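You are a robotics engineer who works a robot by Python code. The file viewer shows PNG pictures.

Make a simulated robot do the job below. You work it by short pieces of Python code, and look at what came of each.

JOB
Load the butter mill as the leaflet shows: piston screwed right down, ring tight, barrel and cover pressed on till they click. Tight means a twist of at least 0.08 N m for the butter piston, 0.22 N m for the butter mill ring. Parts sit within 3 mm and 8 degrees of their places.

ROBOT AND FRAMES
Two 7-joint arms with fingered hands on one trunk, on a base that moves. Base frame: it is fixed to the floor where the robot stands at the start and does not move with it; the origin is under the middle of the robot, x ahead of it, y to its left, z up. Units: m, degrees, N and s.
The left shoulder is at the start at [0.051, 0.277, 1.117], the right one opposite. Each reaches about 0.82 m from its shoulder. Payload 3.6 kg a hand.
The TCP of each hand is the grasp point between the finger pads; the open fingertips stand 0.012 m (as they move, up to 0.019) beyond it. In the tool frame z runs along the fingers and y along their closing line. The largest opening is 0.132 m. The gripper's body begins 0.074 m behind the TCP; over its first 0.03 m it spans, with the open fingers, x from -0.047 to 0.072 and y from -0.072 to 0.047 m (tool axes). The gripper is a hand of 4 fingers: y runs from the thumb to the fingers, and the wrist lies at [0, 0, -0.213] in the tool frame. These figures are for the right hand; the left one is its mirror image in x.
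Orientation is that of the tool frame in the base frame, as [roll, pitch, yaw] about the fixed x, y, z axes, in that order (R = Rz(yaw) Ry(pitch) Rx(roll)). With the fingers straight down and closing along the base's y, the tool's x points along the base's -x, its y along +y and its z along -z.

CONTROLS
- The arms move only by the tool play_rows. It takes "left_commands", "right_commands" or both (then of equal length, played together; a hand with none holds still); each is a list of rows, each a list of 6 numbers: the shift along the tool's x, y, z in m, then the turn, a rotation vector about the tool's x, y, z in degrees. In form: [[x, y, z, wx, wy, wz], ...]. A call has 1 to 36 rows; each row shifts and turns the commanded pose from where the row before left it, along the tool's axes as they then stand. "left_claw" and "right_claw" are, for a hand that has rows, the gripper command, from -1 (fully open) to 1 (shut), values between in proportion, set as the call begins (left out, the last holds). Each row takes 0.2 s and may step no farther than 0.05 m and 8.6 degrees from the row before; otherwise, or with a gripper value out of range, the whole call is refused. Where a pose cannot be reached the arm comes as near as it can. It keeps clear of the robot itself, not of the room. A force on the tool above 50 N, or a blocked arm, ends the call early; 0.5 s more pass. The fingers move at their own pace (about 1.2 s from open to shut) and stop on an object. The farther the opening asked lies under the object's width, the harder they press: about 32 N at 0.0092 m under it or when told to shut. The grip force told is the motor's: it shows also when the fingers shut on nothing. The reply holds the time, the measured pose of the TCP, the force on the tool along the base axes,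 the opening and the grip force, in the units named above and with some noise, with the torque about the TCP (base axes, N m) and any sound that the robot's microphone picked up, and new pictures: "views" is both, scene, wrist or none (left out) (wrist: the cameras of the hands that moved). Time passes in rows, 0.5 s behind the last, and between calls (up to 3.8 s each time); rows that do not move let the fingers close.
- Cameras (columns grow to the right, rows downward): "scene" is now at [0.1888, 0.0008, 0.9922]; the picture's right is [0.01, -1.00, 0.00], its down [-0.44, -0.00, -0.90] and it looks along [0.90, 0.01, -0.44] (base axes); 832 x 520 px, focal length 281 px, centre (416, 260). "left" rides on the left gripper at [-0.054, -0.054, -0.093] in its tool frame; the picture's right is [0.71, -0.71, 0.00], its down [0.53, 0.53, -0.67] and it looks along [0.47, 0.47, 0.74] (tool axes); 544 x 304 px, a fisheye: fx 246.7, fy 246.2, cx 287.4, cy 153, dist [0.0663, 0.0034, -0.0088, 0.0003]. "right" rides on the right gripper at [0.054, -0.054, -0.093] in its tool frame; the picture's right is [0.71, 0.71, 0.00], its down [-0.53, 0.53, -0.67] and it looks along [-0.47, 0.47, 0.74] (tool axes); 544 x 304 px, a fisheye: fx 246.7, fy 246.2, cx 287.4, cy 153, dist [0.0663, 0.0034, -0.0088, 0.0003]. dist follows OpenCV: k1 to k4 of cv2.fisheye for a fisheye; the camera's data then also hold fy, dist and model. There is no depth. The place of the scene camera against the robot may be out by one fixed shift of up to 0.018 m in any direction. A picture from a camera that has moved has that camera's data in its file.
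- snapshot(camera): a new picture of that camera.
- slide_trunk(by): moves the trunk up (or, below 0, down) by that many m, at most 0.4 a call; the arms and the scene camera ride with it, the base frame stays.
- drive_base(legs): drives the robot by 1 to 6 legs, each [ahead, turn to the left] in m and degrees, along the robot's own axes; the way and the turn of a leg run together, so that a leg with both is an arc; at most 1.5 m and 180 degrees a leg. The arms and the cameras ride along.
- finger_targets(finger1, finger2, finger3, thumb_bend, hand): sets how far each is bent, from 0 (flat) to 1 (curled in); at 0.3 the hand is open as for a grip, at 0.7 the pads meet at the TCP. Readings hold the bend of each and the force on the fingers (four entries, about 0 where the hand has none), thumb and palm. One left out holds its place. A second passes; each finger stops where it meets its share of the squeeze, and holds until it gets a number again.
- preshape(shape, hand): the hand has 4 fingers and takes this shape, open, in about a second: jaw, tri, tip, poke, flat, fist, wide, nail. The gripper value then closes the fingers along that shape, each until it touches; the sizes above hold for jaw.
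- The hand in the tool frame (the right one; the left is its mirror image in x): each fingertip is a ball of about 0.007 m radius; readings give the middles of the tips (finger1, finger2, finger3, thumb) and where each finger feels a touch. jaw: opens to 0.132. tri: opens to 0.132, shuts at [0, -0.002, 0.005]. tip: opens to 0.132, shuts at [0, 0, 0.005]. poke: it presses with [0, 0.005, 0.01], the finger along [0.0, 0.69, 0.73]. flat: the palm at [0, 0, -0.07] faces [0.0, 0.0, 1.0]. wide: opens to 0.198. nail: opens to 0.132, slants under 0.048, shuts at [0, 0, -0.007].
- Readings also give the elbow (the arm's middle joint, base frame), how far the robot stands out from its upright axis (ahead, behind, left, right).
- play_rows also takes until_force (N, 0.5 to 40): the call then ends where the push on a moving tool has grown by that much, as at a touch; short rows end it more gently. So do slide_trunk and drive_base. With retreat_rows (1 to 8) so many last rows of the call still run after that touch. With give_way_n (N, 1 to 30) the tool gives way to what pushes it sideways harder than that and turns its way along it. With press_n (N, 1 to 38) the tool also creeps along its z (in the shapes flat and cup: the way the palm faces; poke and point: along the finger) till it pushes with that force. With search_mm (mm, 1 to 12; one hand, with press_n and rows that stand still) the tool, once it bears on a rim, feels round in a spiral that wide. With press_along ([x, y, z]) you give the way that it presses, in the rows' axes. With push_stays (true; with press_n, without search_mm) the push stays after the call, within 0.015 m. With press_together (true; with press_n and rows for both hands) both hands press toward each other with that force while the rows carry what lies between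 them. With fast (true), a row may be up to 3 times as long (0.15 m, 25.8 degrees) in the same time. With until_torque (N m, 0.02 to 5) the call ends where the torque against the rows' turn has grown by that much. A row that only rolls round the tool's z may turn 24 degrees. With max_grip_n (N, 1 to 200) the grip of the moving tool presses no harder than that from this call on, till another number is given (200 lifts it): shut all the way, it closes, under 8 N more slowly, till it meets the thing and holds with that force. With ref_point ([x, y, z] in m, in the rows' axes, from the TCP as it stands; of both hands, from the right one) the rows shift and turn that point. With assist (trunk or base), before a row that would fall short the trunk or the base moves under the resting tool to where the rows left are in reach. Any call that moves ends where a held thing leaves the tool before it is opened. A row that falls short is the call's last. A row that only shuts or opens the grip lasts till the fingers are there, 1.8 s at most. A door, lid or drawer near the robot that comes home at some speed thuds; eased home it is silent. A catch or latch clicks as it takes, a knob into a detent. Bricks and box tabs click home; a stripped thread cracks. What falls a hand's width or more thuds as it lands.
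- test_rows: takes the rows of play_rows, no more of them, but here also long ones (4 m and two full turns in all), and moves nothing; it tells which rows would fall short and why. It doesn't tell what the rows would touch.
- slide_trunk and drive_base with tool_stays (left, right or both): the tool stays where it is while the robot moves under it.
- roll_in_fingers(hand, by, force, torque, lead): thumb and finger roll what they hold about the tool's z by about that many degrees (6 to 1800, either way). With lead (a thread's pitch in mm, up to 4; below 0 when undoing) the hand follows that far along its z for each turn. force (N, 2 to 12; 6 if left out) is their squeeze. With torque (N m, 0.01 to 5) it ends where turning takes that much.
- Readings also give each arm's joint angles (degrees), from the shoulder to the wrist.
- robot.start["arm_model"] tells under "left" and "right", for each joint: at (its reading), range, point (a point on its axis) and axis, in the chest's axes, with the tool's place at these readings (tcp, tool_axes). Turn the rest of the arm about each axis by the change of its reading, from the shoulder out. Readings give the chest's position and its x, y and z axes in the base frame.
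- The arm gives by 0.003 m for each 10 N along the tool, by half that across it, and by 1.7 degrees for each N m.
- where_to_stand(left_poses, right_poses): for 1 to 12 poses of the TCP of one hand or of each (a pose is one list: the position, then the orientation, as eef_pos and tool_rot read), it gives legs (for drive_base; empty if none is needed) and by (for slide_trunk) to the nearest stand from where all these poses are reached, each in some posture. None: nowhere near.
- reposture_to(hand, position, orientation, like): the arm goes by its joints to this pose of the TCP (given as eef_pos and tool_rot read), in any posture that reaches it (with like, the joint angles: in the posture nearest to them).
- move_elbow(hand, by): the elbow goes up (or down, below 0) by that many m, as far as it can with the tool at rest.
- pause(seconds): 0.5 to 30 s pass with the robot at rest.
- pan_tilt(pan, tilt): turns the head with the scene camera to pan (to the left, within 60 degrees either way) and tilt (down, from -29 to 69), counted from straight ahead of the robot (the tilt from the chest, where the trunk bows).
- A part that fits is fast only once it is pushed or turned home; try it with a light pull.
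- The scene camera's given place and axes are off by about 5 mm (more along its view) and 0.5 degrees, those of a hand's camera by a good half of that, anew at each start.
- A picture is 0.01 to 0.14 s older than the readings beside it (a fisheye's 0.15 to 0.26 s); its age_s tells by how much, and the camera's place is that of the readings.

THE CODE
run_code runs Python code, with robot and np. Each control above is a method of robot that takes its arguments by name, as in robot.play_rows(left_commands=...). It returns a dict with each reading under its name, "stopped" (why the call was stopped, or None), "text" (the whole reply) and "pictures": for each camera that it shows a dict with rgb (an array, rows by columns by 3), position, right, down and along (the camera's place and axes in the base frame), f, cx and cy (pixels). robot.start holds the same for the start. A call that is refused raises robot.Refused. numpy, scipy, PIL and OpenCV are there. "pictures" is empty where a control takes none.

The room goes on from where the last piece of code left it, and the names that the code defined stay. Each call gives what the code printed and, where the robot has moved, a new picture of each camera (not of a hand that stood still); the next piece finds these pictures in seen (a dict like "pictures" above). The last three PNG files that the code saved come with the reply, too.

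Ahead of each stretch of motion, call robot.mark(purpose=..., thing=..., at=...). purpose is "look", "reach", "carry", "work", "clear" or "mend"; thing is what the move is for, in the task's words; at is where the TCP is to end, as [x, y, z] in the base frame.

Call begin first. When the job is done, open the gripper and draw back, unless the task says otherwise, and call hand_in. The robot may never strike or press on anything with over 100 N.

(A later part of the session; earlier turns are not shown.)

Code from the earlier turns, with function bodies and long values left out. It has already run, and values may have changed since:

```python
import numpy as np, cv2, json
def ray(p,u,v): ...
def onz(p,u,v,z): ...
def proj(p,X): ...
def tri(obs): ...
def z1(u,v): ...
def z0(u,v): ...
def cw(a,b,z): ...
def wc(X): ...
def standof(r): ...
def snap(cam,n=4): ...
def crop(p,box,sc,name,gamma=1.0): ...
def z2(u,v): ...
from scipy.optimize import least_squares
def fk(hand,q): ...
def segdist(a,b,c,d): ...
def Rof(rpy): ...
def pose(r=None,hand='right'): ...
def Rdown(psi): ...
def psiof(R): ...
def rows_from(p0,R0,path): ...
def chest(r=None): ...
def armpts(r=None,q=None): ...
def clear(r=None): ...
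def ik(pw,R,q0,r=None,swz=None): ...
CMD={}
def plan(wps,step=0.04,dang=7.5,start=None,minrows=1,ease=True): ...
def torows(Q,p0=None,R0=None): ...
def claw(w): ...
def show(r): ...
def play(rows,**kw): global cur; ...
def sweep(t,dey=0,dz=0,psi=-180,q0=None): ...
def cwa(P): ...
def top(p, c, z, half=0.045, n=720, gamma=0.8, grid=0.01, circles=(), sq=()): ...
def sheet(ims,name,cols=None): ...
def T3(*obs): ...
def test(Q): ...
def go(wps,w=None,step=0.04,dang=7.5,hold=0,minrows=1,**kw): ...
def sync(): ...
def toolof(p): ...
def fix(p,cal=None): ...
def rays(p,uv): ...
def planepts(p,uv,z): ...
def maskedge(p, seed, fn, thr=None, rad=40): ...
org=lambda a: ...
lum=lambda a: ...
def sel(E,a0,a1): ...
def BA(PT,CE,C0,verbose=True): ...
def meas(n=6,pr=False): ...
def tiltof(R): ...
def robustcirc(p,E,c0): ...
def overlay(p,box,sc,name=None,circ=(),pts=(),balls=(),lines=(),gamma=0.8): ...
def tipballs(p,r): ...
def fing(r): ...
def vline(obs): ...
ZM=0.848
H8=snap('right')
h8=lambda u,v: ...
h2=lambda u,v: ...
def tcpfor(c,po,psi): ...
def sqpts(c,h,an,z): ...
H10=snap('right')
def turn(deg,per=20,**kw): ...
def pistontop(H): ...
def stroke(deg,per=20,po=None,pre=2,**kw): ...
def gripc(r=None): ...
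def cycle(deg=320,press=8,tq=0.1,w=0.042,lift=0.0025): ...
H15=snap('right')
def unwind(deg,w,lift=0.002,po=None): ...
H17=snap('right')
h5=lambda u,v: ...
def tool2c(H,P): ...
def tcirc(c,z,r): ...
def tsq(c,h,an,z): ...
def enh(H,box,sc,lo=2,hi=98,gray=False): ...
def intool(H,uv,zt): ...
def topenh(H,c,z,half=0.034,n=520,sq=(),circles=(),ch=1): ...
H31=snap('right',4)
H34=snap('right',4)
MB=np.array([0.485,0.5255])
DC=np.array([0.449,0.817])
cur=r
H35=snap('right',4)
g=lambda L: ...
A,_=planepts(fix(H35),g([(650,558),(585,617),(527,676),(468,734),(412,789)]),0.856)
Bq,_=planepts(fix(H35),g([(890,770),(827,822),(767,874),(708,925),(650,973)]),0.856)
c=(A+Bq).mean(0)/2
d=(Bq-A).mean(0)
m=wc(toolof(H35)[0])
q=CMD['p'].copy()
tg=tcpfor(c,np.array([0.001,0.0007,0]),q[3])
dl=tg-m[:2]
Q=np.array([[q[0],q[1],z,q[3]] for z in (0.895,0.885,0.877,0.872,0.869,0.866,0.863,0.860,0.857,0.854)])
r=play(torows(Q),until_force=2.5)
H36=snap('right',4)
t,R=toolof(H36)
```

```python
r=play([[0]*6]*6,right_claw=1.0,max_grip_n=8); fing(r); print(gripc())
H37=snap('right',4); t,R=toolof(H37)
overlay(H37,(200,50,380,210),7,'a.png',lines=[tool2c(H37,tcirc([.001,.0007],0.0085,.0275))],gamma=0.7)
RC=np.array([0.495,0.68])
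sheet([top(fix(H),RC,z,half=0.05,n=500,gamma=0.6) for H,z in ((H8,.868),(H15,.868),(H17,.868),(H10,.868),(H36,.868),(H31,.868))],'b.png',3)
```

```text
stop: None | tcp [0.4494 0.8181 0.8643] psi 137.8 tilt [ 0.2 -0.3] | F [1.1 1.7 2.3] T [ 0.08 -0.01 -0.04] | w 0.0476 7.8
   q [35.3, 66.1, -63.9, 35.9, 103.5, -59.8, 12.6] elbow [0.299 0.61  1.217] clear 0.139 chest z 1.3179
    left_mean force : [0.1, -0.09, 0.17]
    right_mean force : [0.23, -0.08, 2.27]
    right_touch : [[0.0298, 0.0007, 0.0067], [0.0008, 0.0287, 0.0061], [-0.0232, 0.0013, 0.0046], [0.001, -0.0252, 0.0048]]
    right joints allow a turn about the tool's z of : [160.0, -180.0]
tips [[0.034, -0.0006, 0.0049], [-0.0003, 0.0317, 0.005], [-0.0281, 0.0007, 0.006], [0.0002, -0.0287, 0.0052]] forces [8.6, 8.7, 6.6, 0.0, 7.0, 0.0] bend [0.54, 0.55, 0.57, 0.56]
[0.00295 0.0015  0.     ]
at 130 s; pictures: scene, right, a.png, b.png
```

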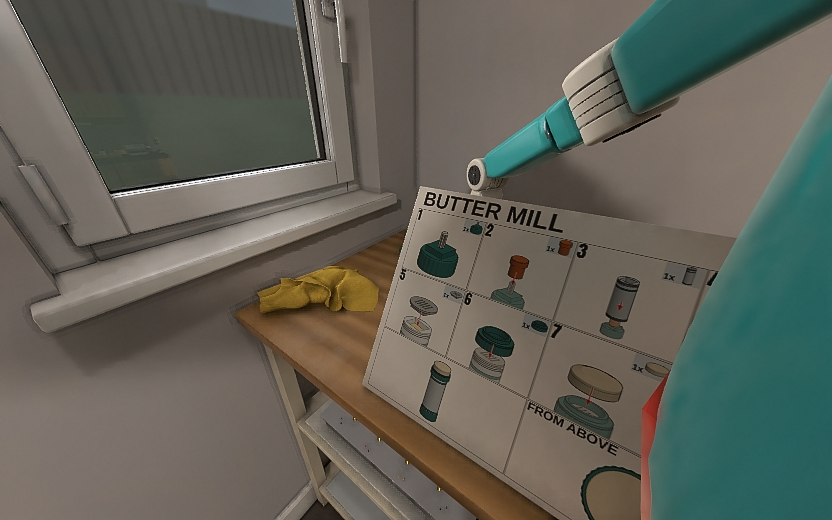

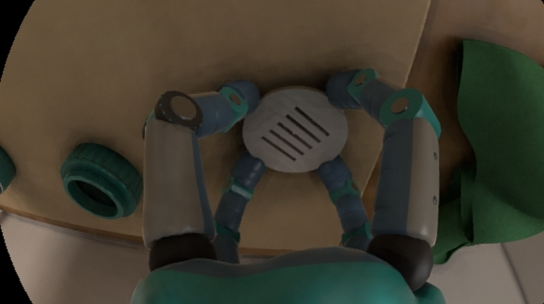

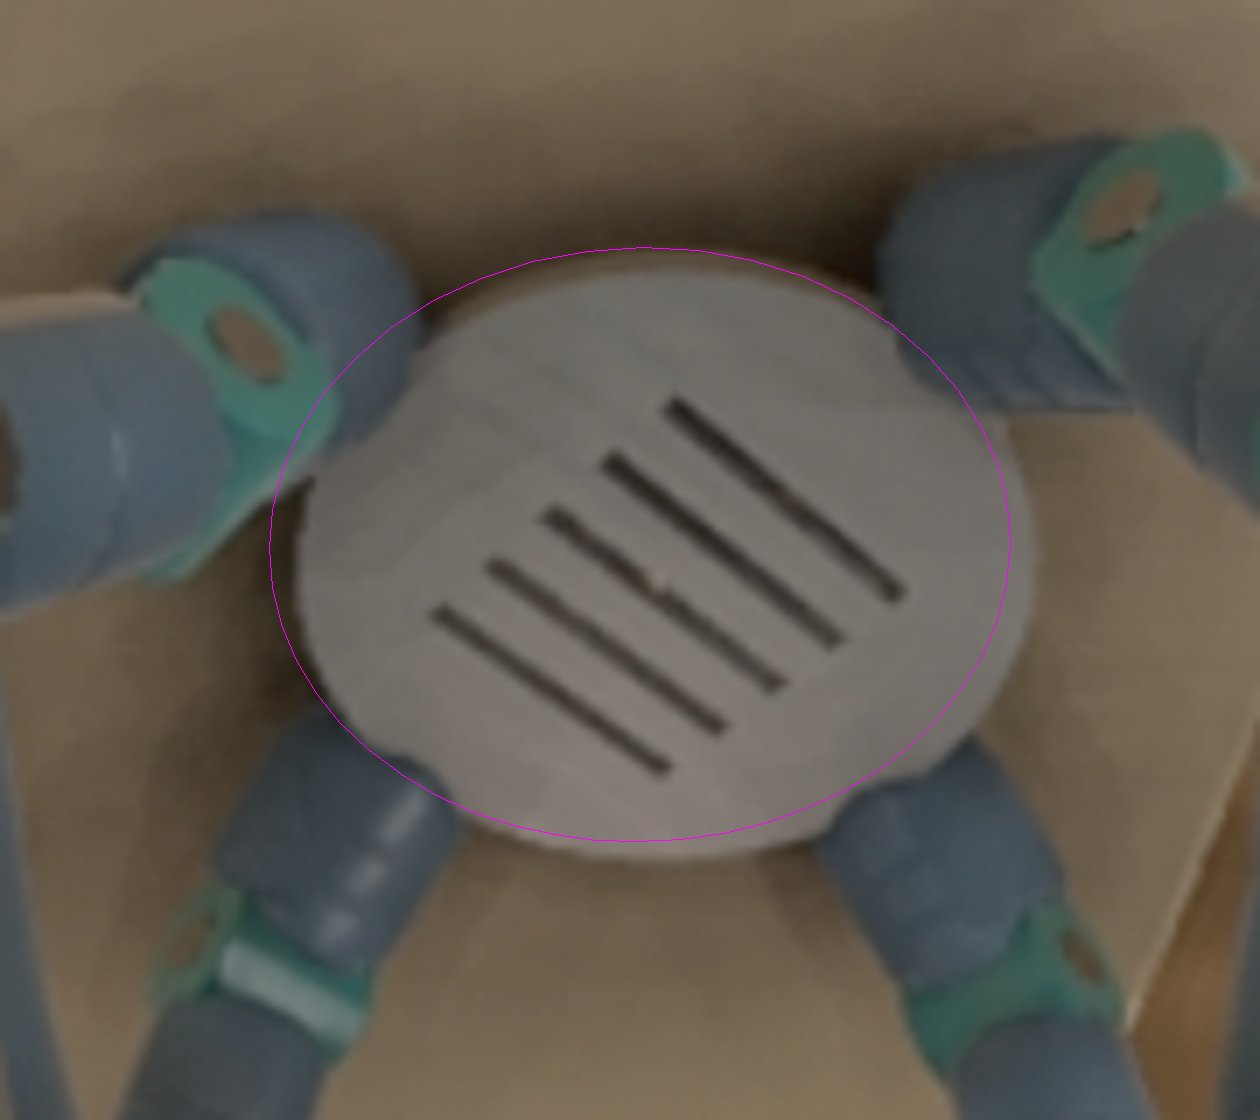

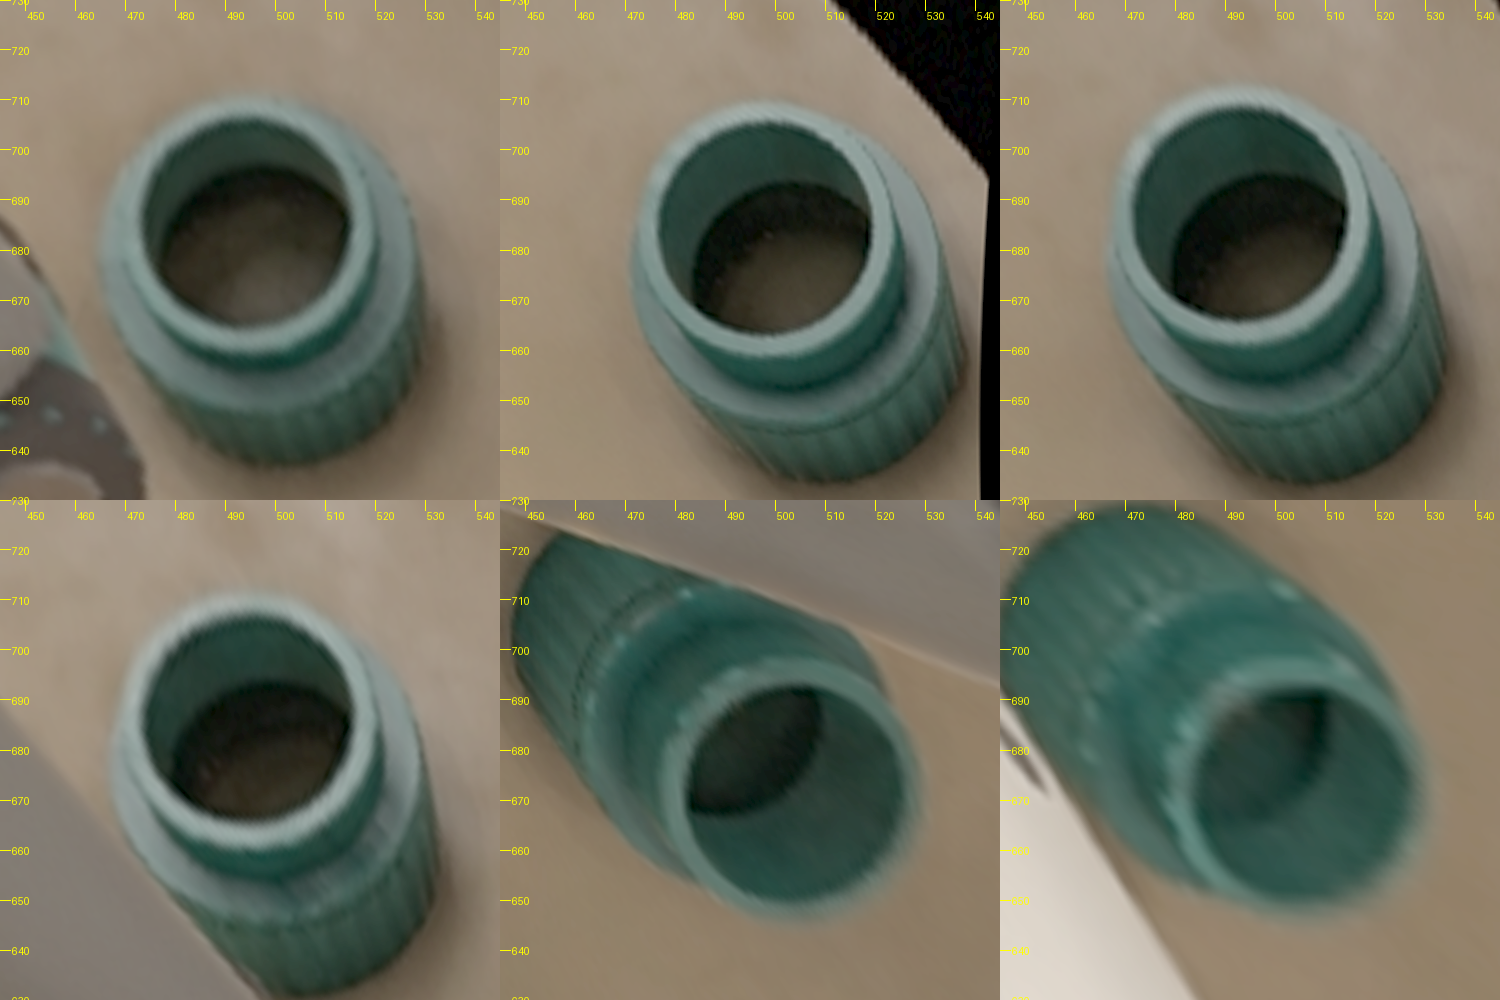

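```python
g=lambda L:[(200+u/7,50+v/7) for u,v in L]
A=intool(H37,g([(672,405),(610,463),(551,516),(492,565),(438,611)]),0.008); Bq=intool(H37,g([(897,597),(836,643),(777,687),(719,730),(665,770)]),0.008)
DO=(A+Bq).mean(0)/2*[1,1,0]; d=(Bq-A).mean(0); ang=np.degrees(np.arctan2(d[1],d[0])); print(DO.round(4),ang,'slots in cart',137.8-ang)
MB=np.array([0.4845,0.5245])
ps=25.5+ang-360; print(ps)
tg=np.r_[tcpfor(MB,DO,ps),1.029]
robot.mark(purpose="carry",thing="disc",at=cw(*tg))
off=np.array([0.0,-0.001,0.0]); q=CMD['p']
r=go([(q[0],q[1]-0.002,0.90,q[3]),(0.46,0.73,1.0,q[3]-8),(0.48,0.60,1.042,ps+4),tuple(tg+off)+(ps,)],step=0.035,hold=2); fing(r)
H38=snap('right',6); print(meas(1)[0].round(4),tg.round(4))
bb=tool2c(H38,[DO+[0,0,.0165]])[0]; print(bb.round(4))
overlay(H38,(215,5,375,185),7.5,'a.png',circ=[(*bb[:2],1.002,.0275),(*bb[:2],0.872,.0275)],lines=[tool2c(H38,tcirc(DO,0.008,.0275)),sqpts(bb[:2],.0171,25.5,1.002)],gamma=1.0)
enh(H38,(235,5,355,125),11).save('b.png')
```

```text
[0.0014 0.0032 0.    ] 88.94035711716535 slots in cart 48.85964288283466
-245.55964288283465
stop: None | tcp [0.4832 0.5193 1.0286] psi 114.8 tilt [-0.1 -0.4] | F [-0.8 -0.1 -0.4] T [-0.03 -0.01 -0.01] | w 0.0468 8.3
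   q [13.4, 124.0, -88.9, 93.7, 154.3, -33.6, 2.1] elbow [0.316 0.451 1.468] clear 0.241 chest z 1.3179
    left_mean force : [-0.1, 0.06, 0.0]
    right_mean force : [0.13, 0.24, -0.75]
    right_touch : [[0.0293, 0.0014, 0.0038], [0.0003, 0.0276, 0.0043], [-0.0241, 0.0018, 0.0048], [0.0015, -0.0246, 0.0051]]
    right joints allow a turn about the tool's z of : [170.0, -190.0]
tips [[0.034, -0.0006, 0.0049], [-0.0003, 0.0317, 0.005], [-0.0281, 0.0007, 0.006], [0.0002, -0.0287, 0.0052]] forces [8.0, 8.1, 6.6, 0.1, 6.9, 0.0] bend [0.54, 0.54, 0.57, 0.56]
[0.4823 0.5198 1.0288] [0.4821 0.5219 1.029 ]
[0.4846 0.5223 1.0123]
at 134 s; pictures: scene, right, a.png, b.png
```

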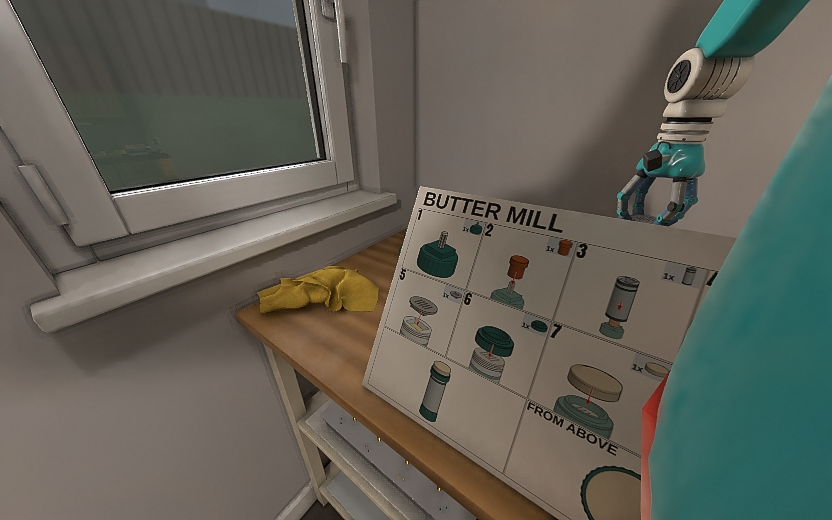

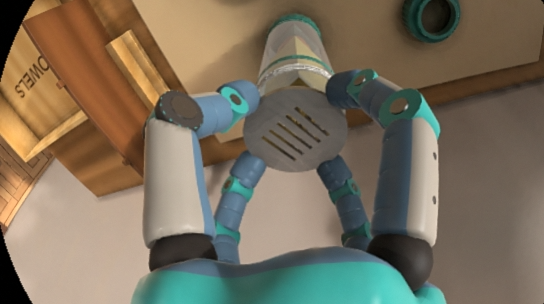

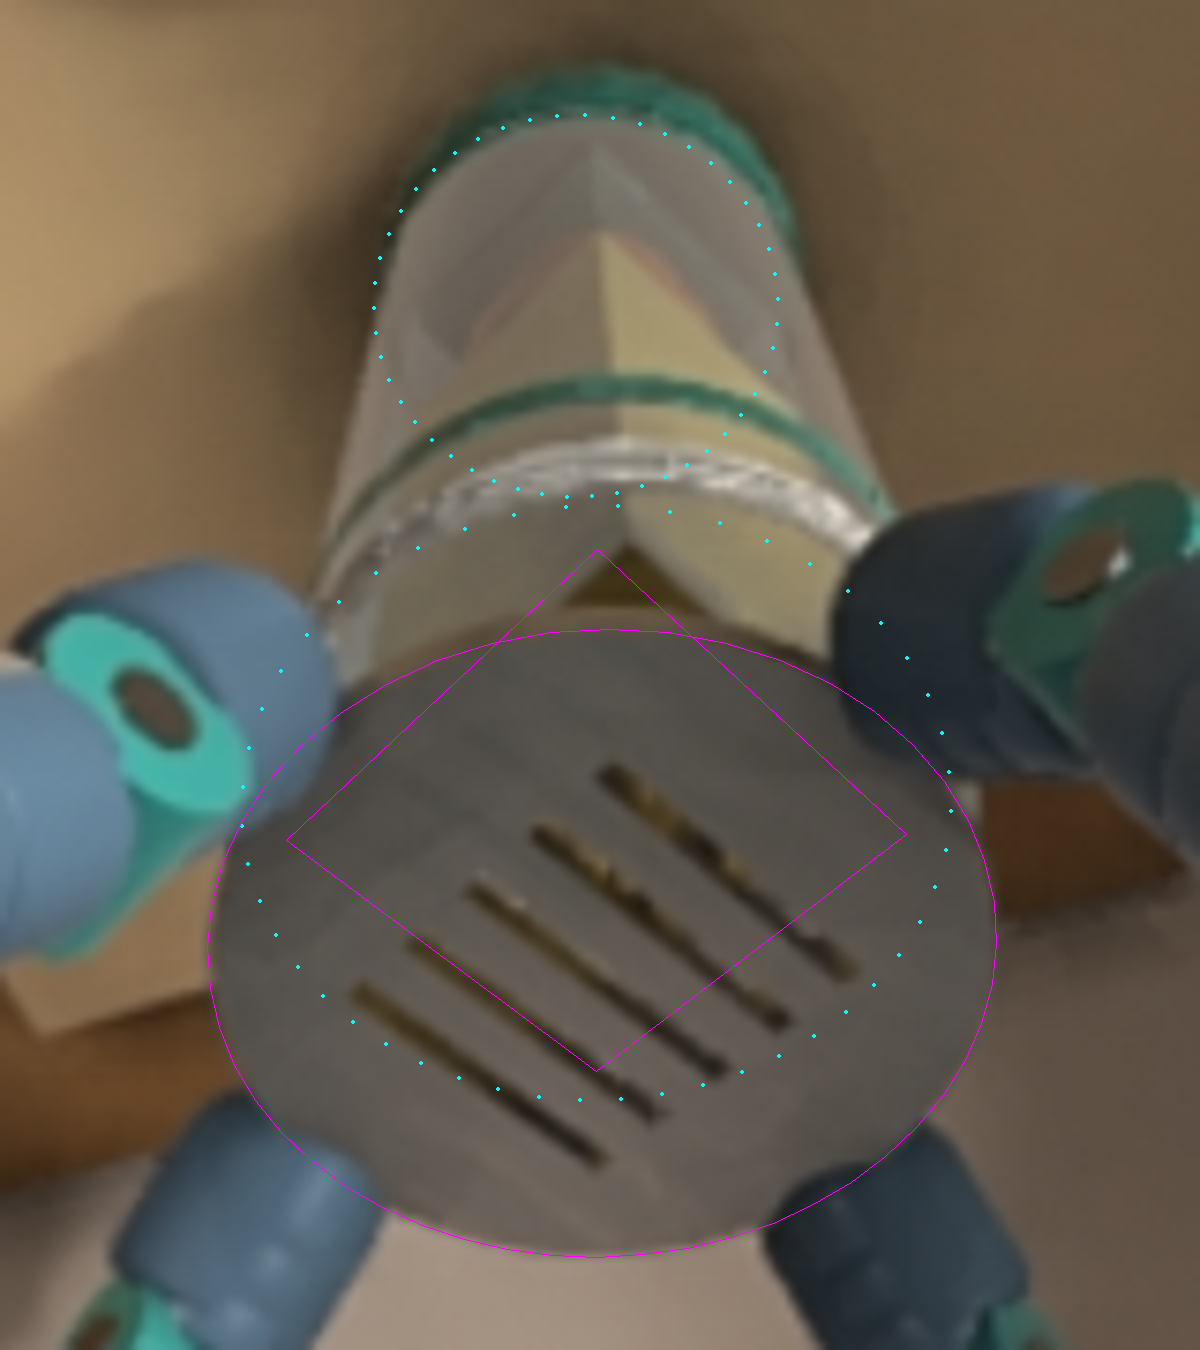

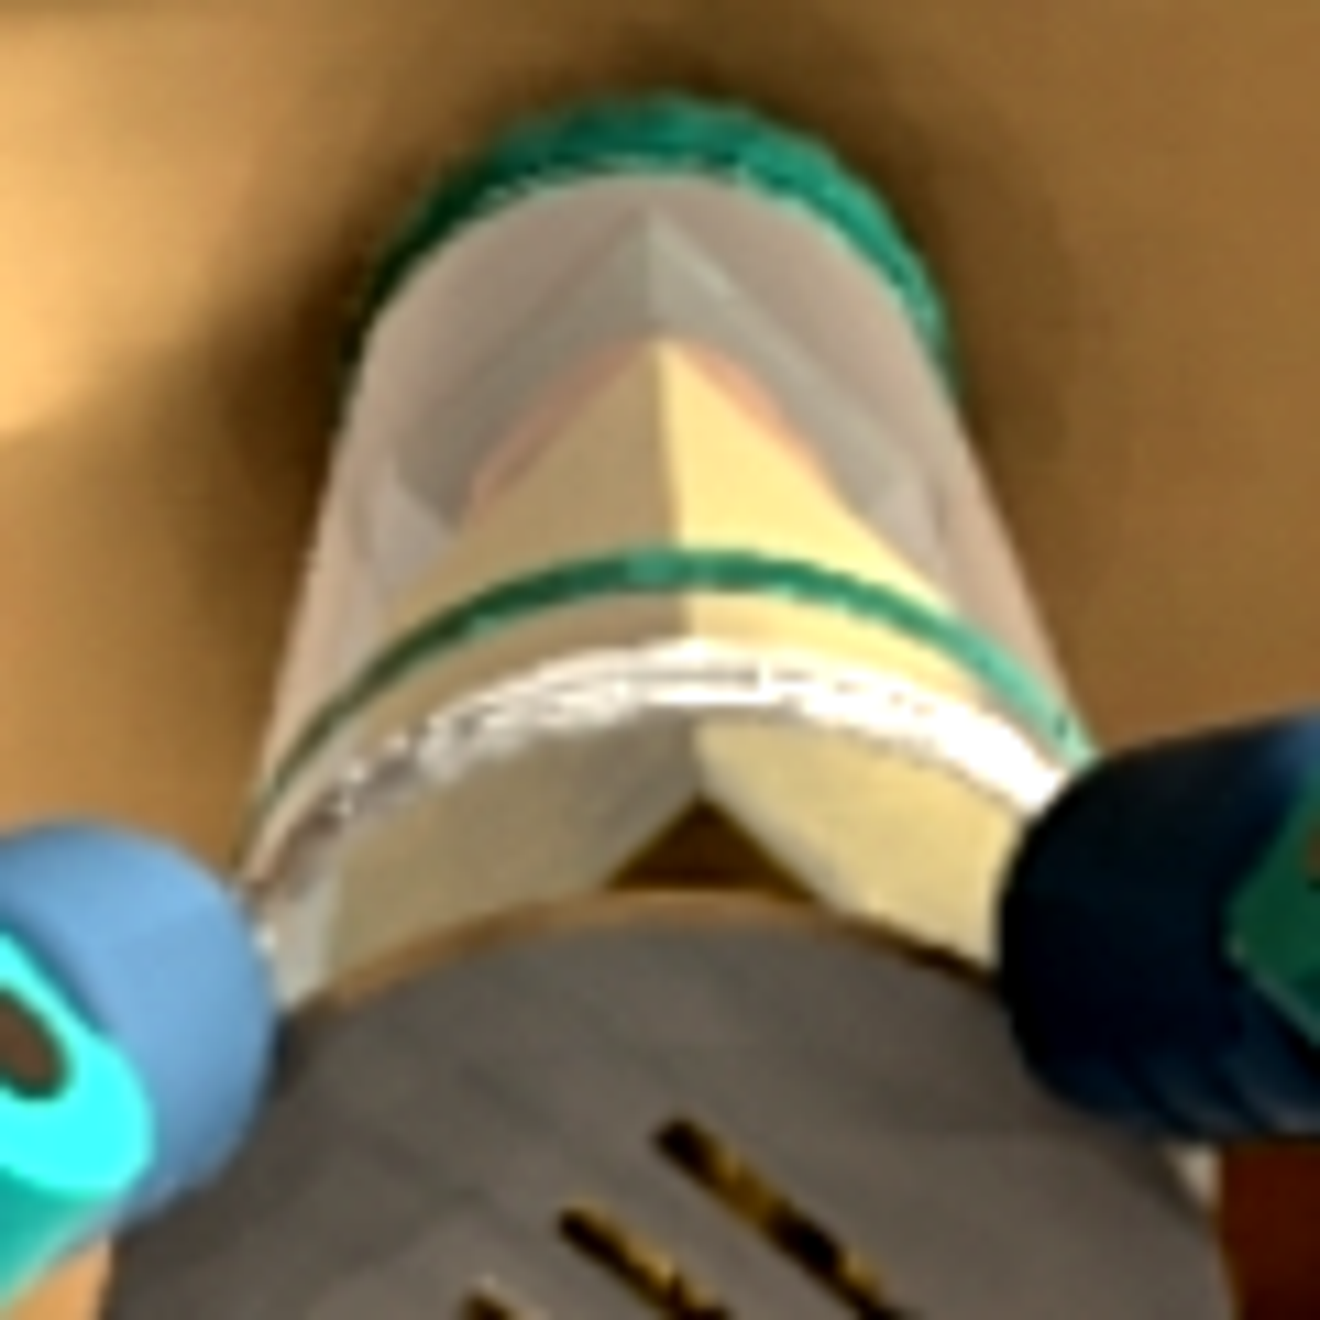

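```python
a=wc(onz(fix(H38),215+628/7.5,5+542/7.5,1.002)); b=wc(onz(fix(H38),215+598/7.5,5+550/7.5,1.002)); dl=(a-b)[:2]; print(dl.round(4))
q=CMD['p'].copy(); q[:2]+=dl*0.95; q[3]-=0.3
Q=np.array([[q[0],q[1],q[2]-dz,q[3]] for dz in (0.002,0.004,0.006,0.008,0.010,0.012,0.014,0.016,0.018,0.020,0.022)])
robot.mark(purpose="carry",thing="disc",at=cw(q[0],q[1],1.013))
r=play(torows(Q),until_force=2.5); CMD['p']=Q[-1]
if r['stopped']: sync()
fing(r)
H39=snap('right',6)
bb=tool2c(H39,[DO+[0,0,.0165]])[0]; print(bb.round(4))
overlay(H39,(215,5,375,185),7.5,'a.png',circ=[(*bb[:2],1.002,.0275),(*bb[:2],0.872,.0275)],lines=[tool2c(H39,tcirc(DO,0.008,.0275))],gamma=0.8)
```

```text
[0.0001 0.0022]
stop: stopped in row 10 (right hand): the force on the tool changed by as much as was asked; the commanded pose now lies on the row's line, as far along as the tool got | tcp [0.484  0.5214 1.0151] psi 114.4 tilt [ 0.  -0.3] | F [0.5 0.3 1.7] T [-0.03  0.02 -0.02] | w 0.0481 8.4
   q [13.1, 121.9, -88.9, 92.9, 153.9, -32.4, 3.1] elbow [0.324 0.455 1.459] clear 0.24 chest z 1.3178
    right_touch : [[0.029, 0.0002, 0.0049], [0.0014, 0.0281, 0.0052], [-0.0238, 0.0018, 0.0047], [0.0007, -0.0251, 0.005]]
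    right joints allow a turn about the tool's z of : [170.0, -190.0]
    stopped in row 10 (right hand) : the force on the tool changed by as much as was asked; the commanded pose now lies on the row's line, as far along as the tool got
tips [[0.0329, -0.0002, 0.0046], [-0.0003, 0.0317, 0.005], [-0.0281, 0.0007, 0.006], [0.0002, -0.0287, 0.0052]] forces [8.3, 9.3, 6.4, 0.0, 6.7, 0.0] bend [0.54, 0.55, 0.57, 0.56]
[0.4851 0.5245 0.9988]
at 136 s; pictures: scene, right, a.png
```

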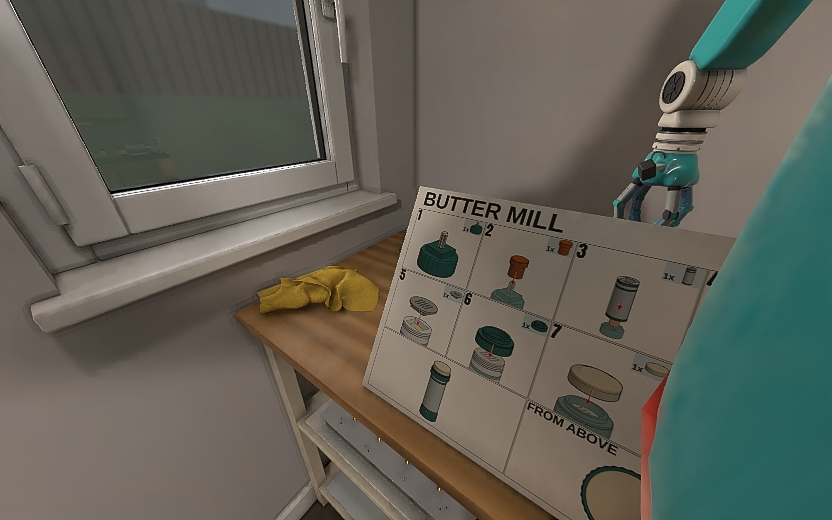

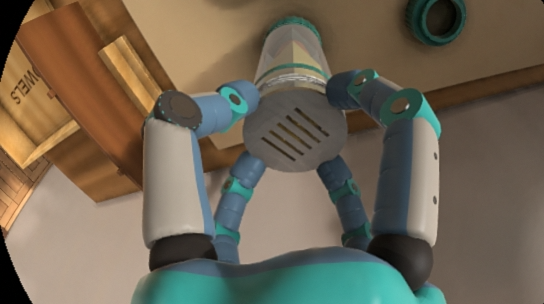

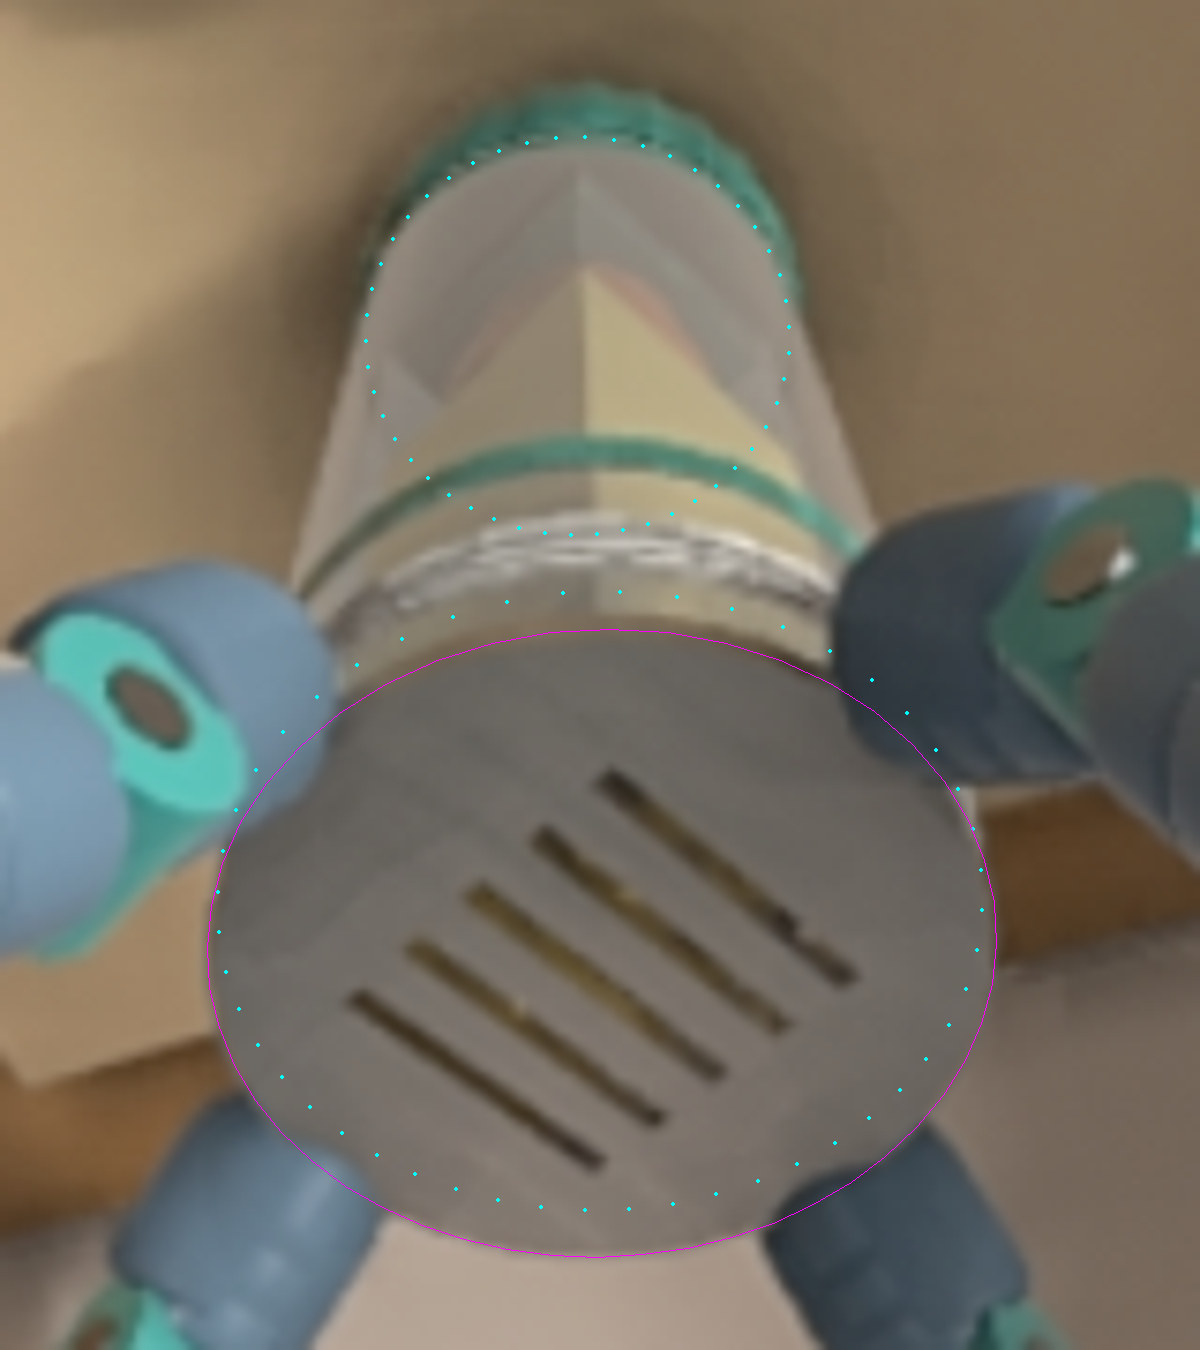

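```python
robot.mark(purpose="clear",thing="disc",at=cw(0.484,0.522,1.04))
r=play([[0]*6]*2,right_claw=claw(0.088))
H40=snap('right',6)
q=CMD['p'].copy()
r=go([(q[0],q[1],1.038,q[3]+14)],step=0.015,hold=1)
H41=snap('right',6)
bb=tool2c(H40,[DO+[0,0,.0165]])[0]
sheet([overlay(H40,(225,40,365,185),5.5,lines=[tool2c(H40,tcirc(DO,0.008,.0275))],gamma=0.8),overlay(H41,(225,10,365,155),5.5,circ=[(*bb[:2],1.005,.0275)],gamma=0.8)],'a.png')
sheet([enh(H,(265,60,325,105),12) for H in (H39,H40)],'b.png')
```

```text
stop: None | tcp [0.484  0.5218 1.0153] psi 114.4 tilt [ 0.  -0.3] | F [-0.1 -0.4 -0.4] T [-0.03  0.    0.02] | w 0.087 0.1
   q [13.0, 121.9, -88.8, 92.9, 153.7, -32.5, 3.3] elbow [0.32  0.455 1.458] clear 0.24 chest z 1.3179
    left_mean force : [-0.15, -0.1, -0.04]
    right_mean force : [0.4, -0.08, 0.3]
    right joints allow a turn about the tool's z of : [170.0, -190.0]
stop: None | tcp [0.4829 0.5214 1.0385] psi 128.2 tilt [ 0.  -0.2] | F [-0.3  1.   0.4] T [ 0.    0.01 -0.03] | w 0.087 0.1
   q [20.2, 125.4, -93.1, 94.2, 150.0, -35.4, -8.4] elbow [0.313 0.443 1.473] clear 0.242 chest z 1.3179
    right joints allow a turn about the tool's z of : [190.0, -180.0]
at 139 s; pictures: scene, right, a.png, b.png
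```

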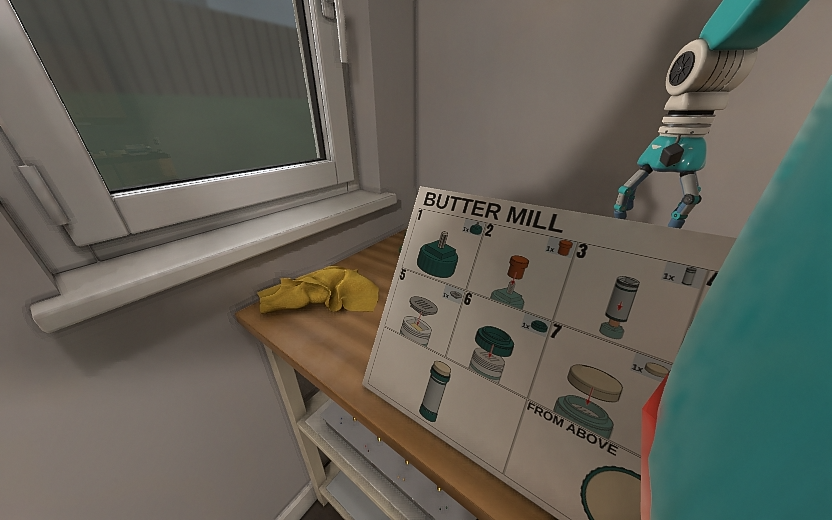

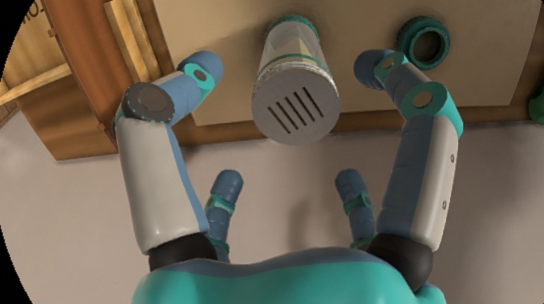

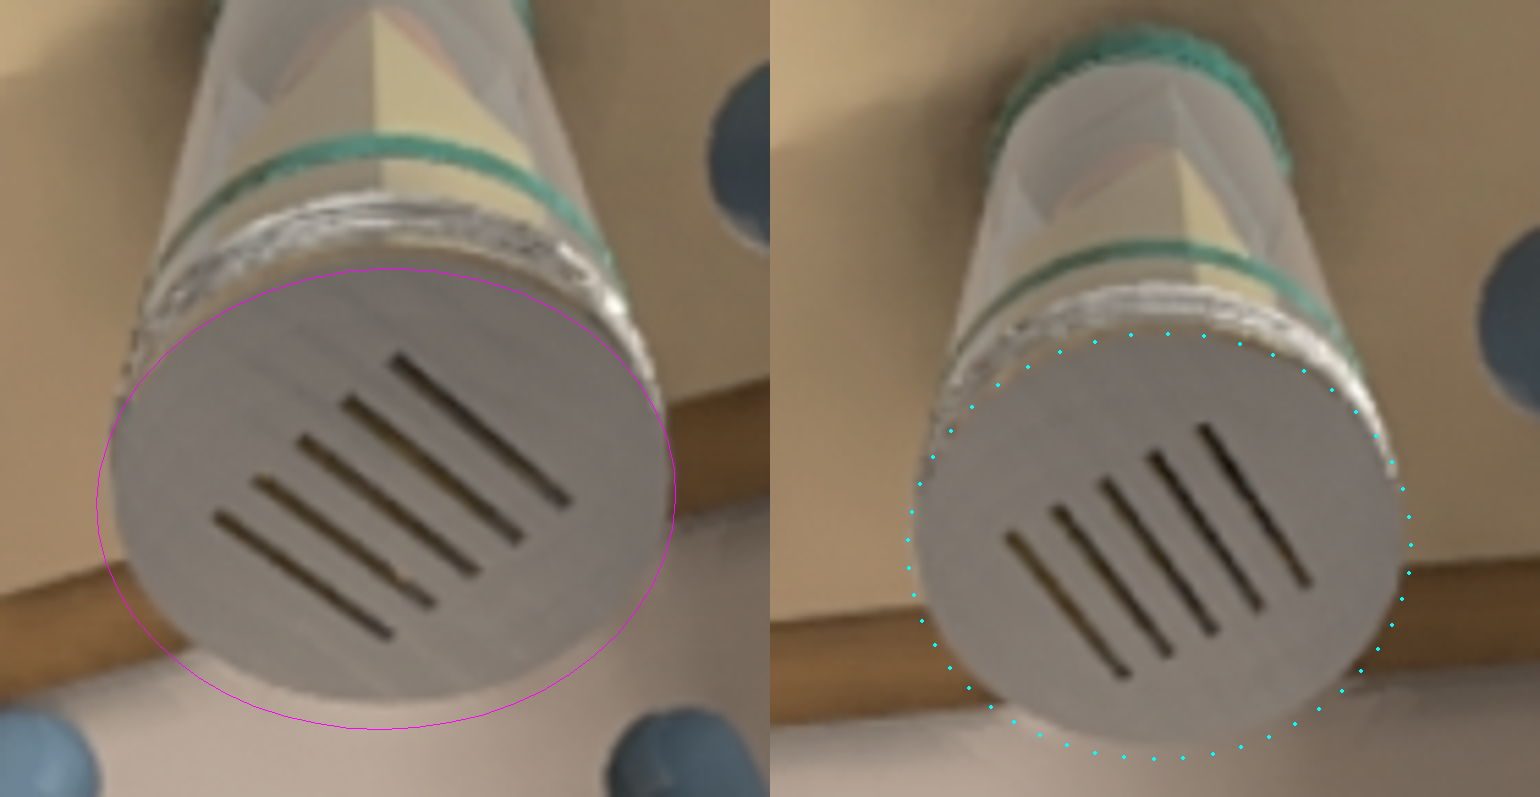

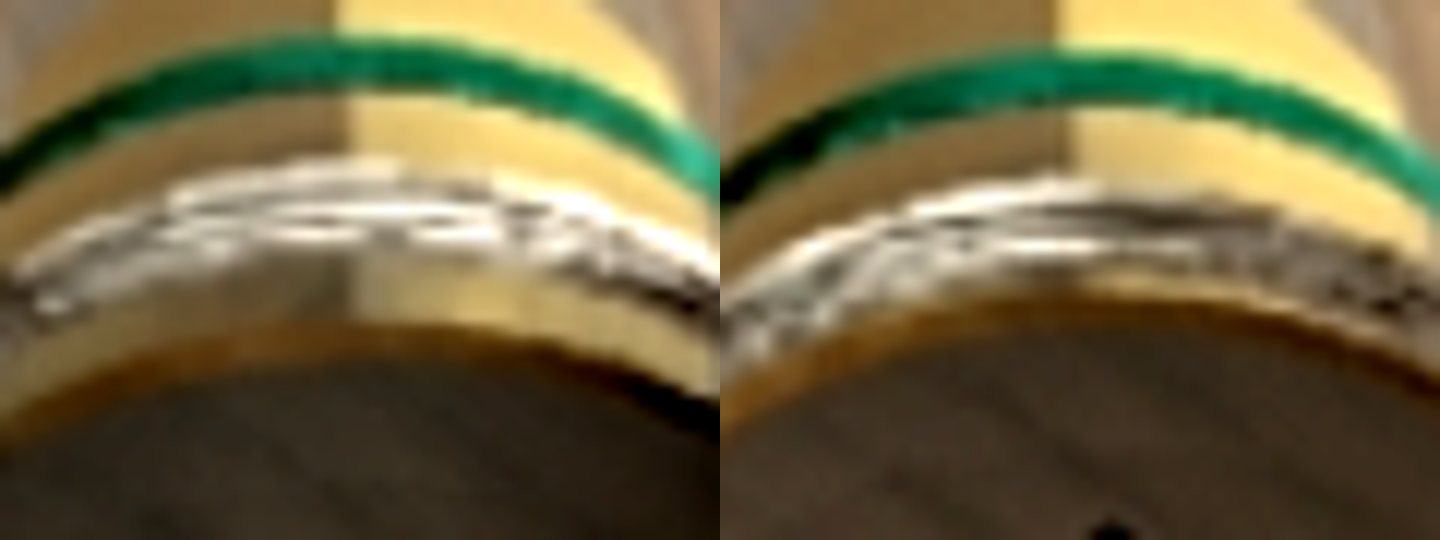

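```python
RC=np.array([0.497,0.680])
robot.mark(purpose="reach",thing="butter mill ring",at=cw(*RC,0.915))
r=go([(0.489,0.60,1.04,-215),(0.496,0.672,0.99,-198),(*RC,0.915,-192)],hold=1,w=0.086)
H42=snap('right',4); m=meas(1)[0]; print(m.round(4))
overlay(H42,(220,10,360,150),9,'a.png',circ=[(*RC,0.873,.025),(*RC,0.866,.031),(*RC,ZM,.031)],gamma=0.6)
```

```text
stop: None | tcp [0.495  0.6824 0.9146] psi 167.9 tilt [-0.3 -0.3] | F [0.5 0.6 0.4] T [0.   0.01 0.02] | w 0.0871 0.1
   q [22.2, 92.3, -73.6, 64.2, 123.3, -46.8, -23.0] elbow [0.346 0.517 1.314] clear 0.2 chest z 1.3179
    right joints allow a turn about the tool's z of : [200.0, -150.0]
[0.4936 0.6823 0.9135]
at 141 s; pictures: scene, right, a.png
```

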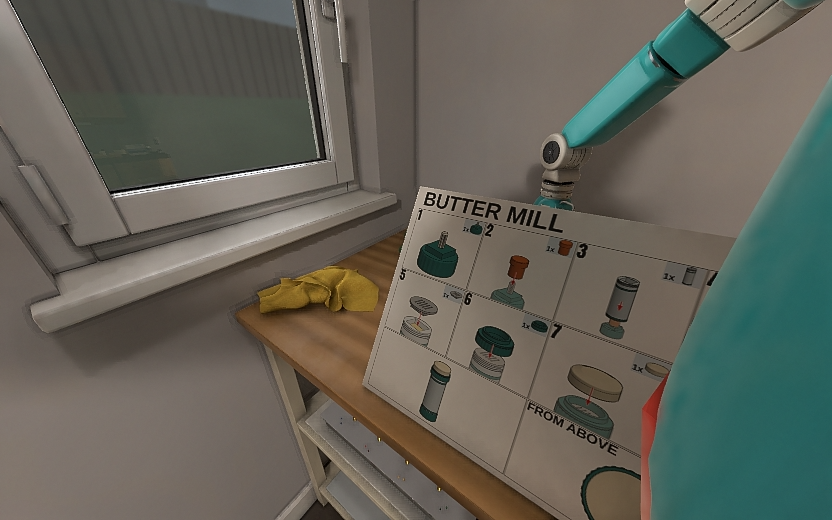

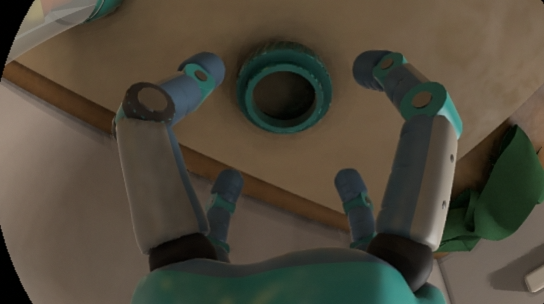

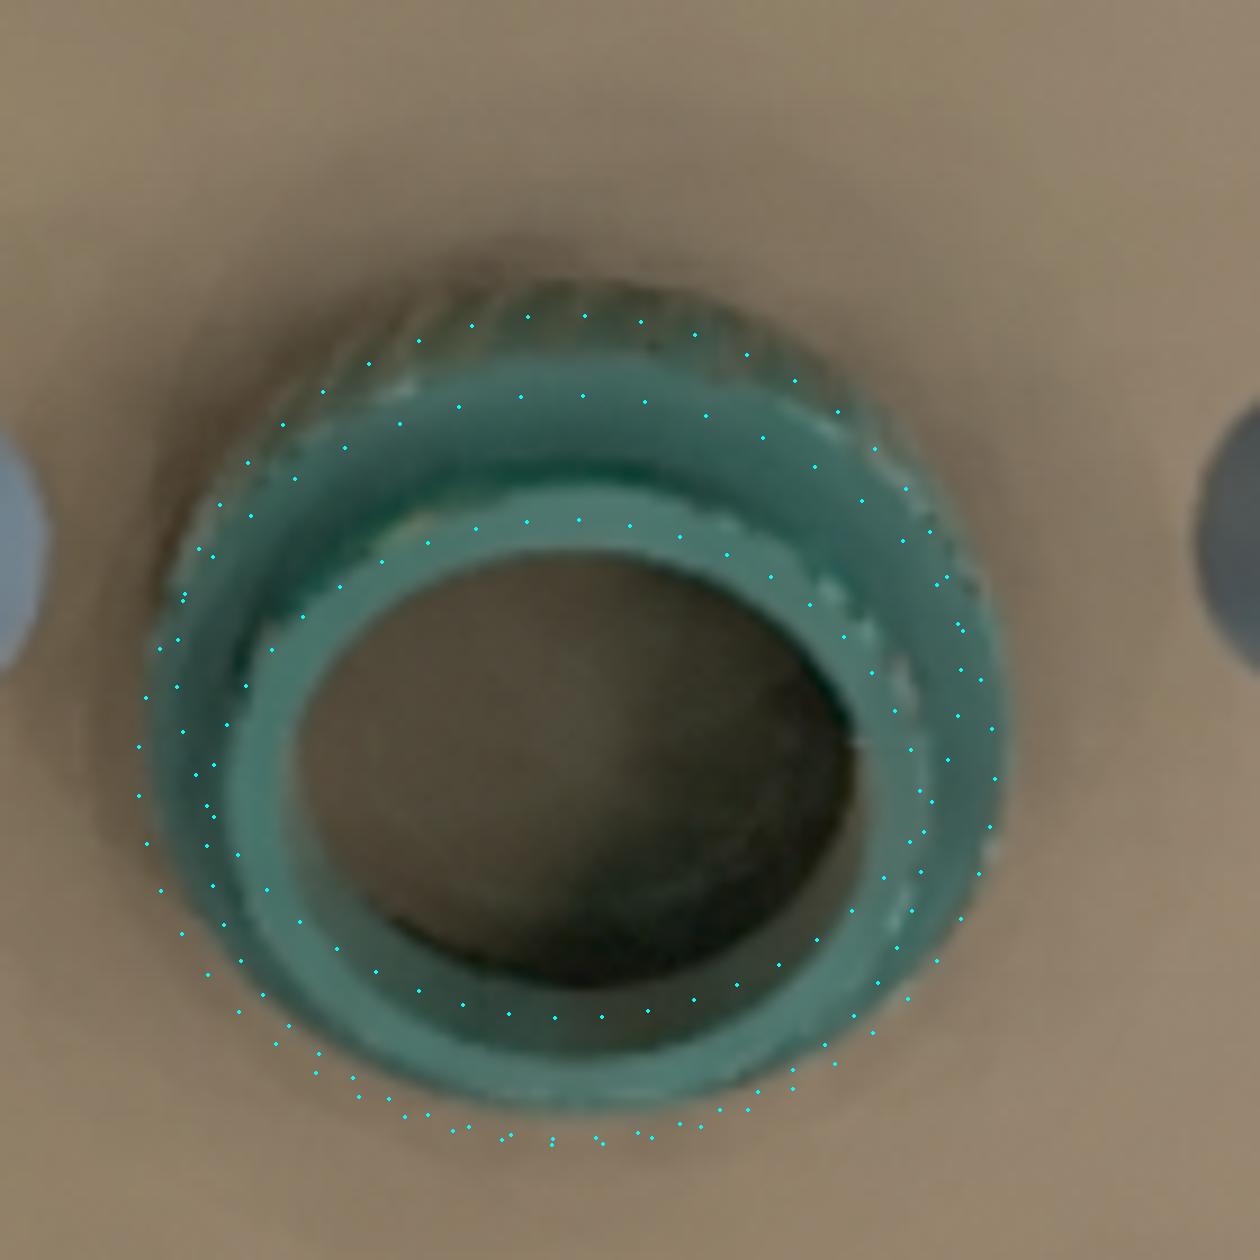

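```python
g=lambda L:[(220+u/9,10+v/9) for u,v in L]
xy,_=planepts(fix(H42),g([(223,810),(578,483),(932,800),(578,1108),(320,1000),(835,1005),(340,578),(820,580)]),0.873)
s=least_squares(lambda x:np.hypot(xy[:,0]-x[0],xy[:,1]-x[1])-x[2],[.49,.68,.025]); c=s.x[:2]; print(s.x.round(4))
m=wc(toolof(H42)[0]); q=CMD['p'].copy()
tg=tcpfor(c,np.array([0.002,0.001,0]),q[3]); dl=tg-m[:2]; print(dl.round(4))
robot.mark(purpose="reach",thing="butter mill ring",at=cw(*tg,0.868))
r=go([(q[0]+dl[0],q[1]+dl[1],0.895,q[3]),(q[0]+dl[0],q[1]+dl[1],0.8685,q[3])],step=0.014,hold=1)
H43=snap('right',4); t,R=toolof(H43); zt=cur['right_eef_pos'][2]
overlay(H43,(200,50,380,210),7,'a.png',lines=[tool2c(H43,tcirc([.002,.001],zt-z,rr)) for z,rr in ((0.873,.025),(.866,.031),(ZM,.031))],gamma=0.6)
```

```text
[0.4942 0.6794 0.0243]
[ 0.0023 -0.0043]
stop: None | tcp [0.4976 0.676  0.8669] psi 167.9 tilt [-0.3 -0.3] | F [-0.2  0.3 -0.2] T [0.   0.   0.02] | w 0.0871 0.0
   q [19.6, 84.7, -72.8, 55.9, 124.1, -45.1, -26.7] elbow [0.344 0.524 1.275] clear 0.179 chest z 1.3179
    right joints allow a turn about the tool's z of : [210.0, -150.0]
at 142 s; pictures: scene, right, a.png
```

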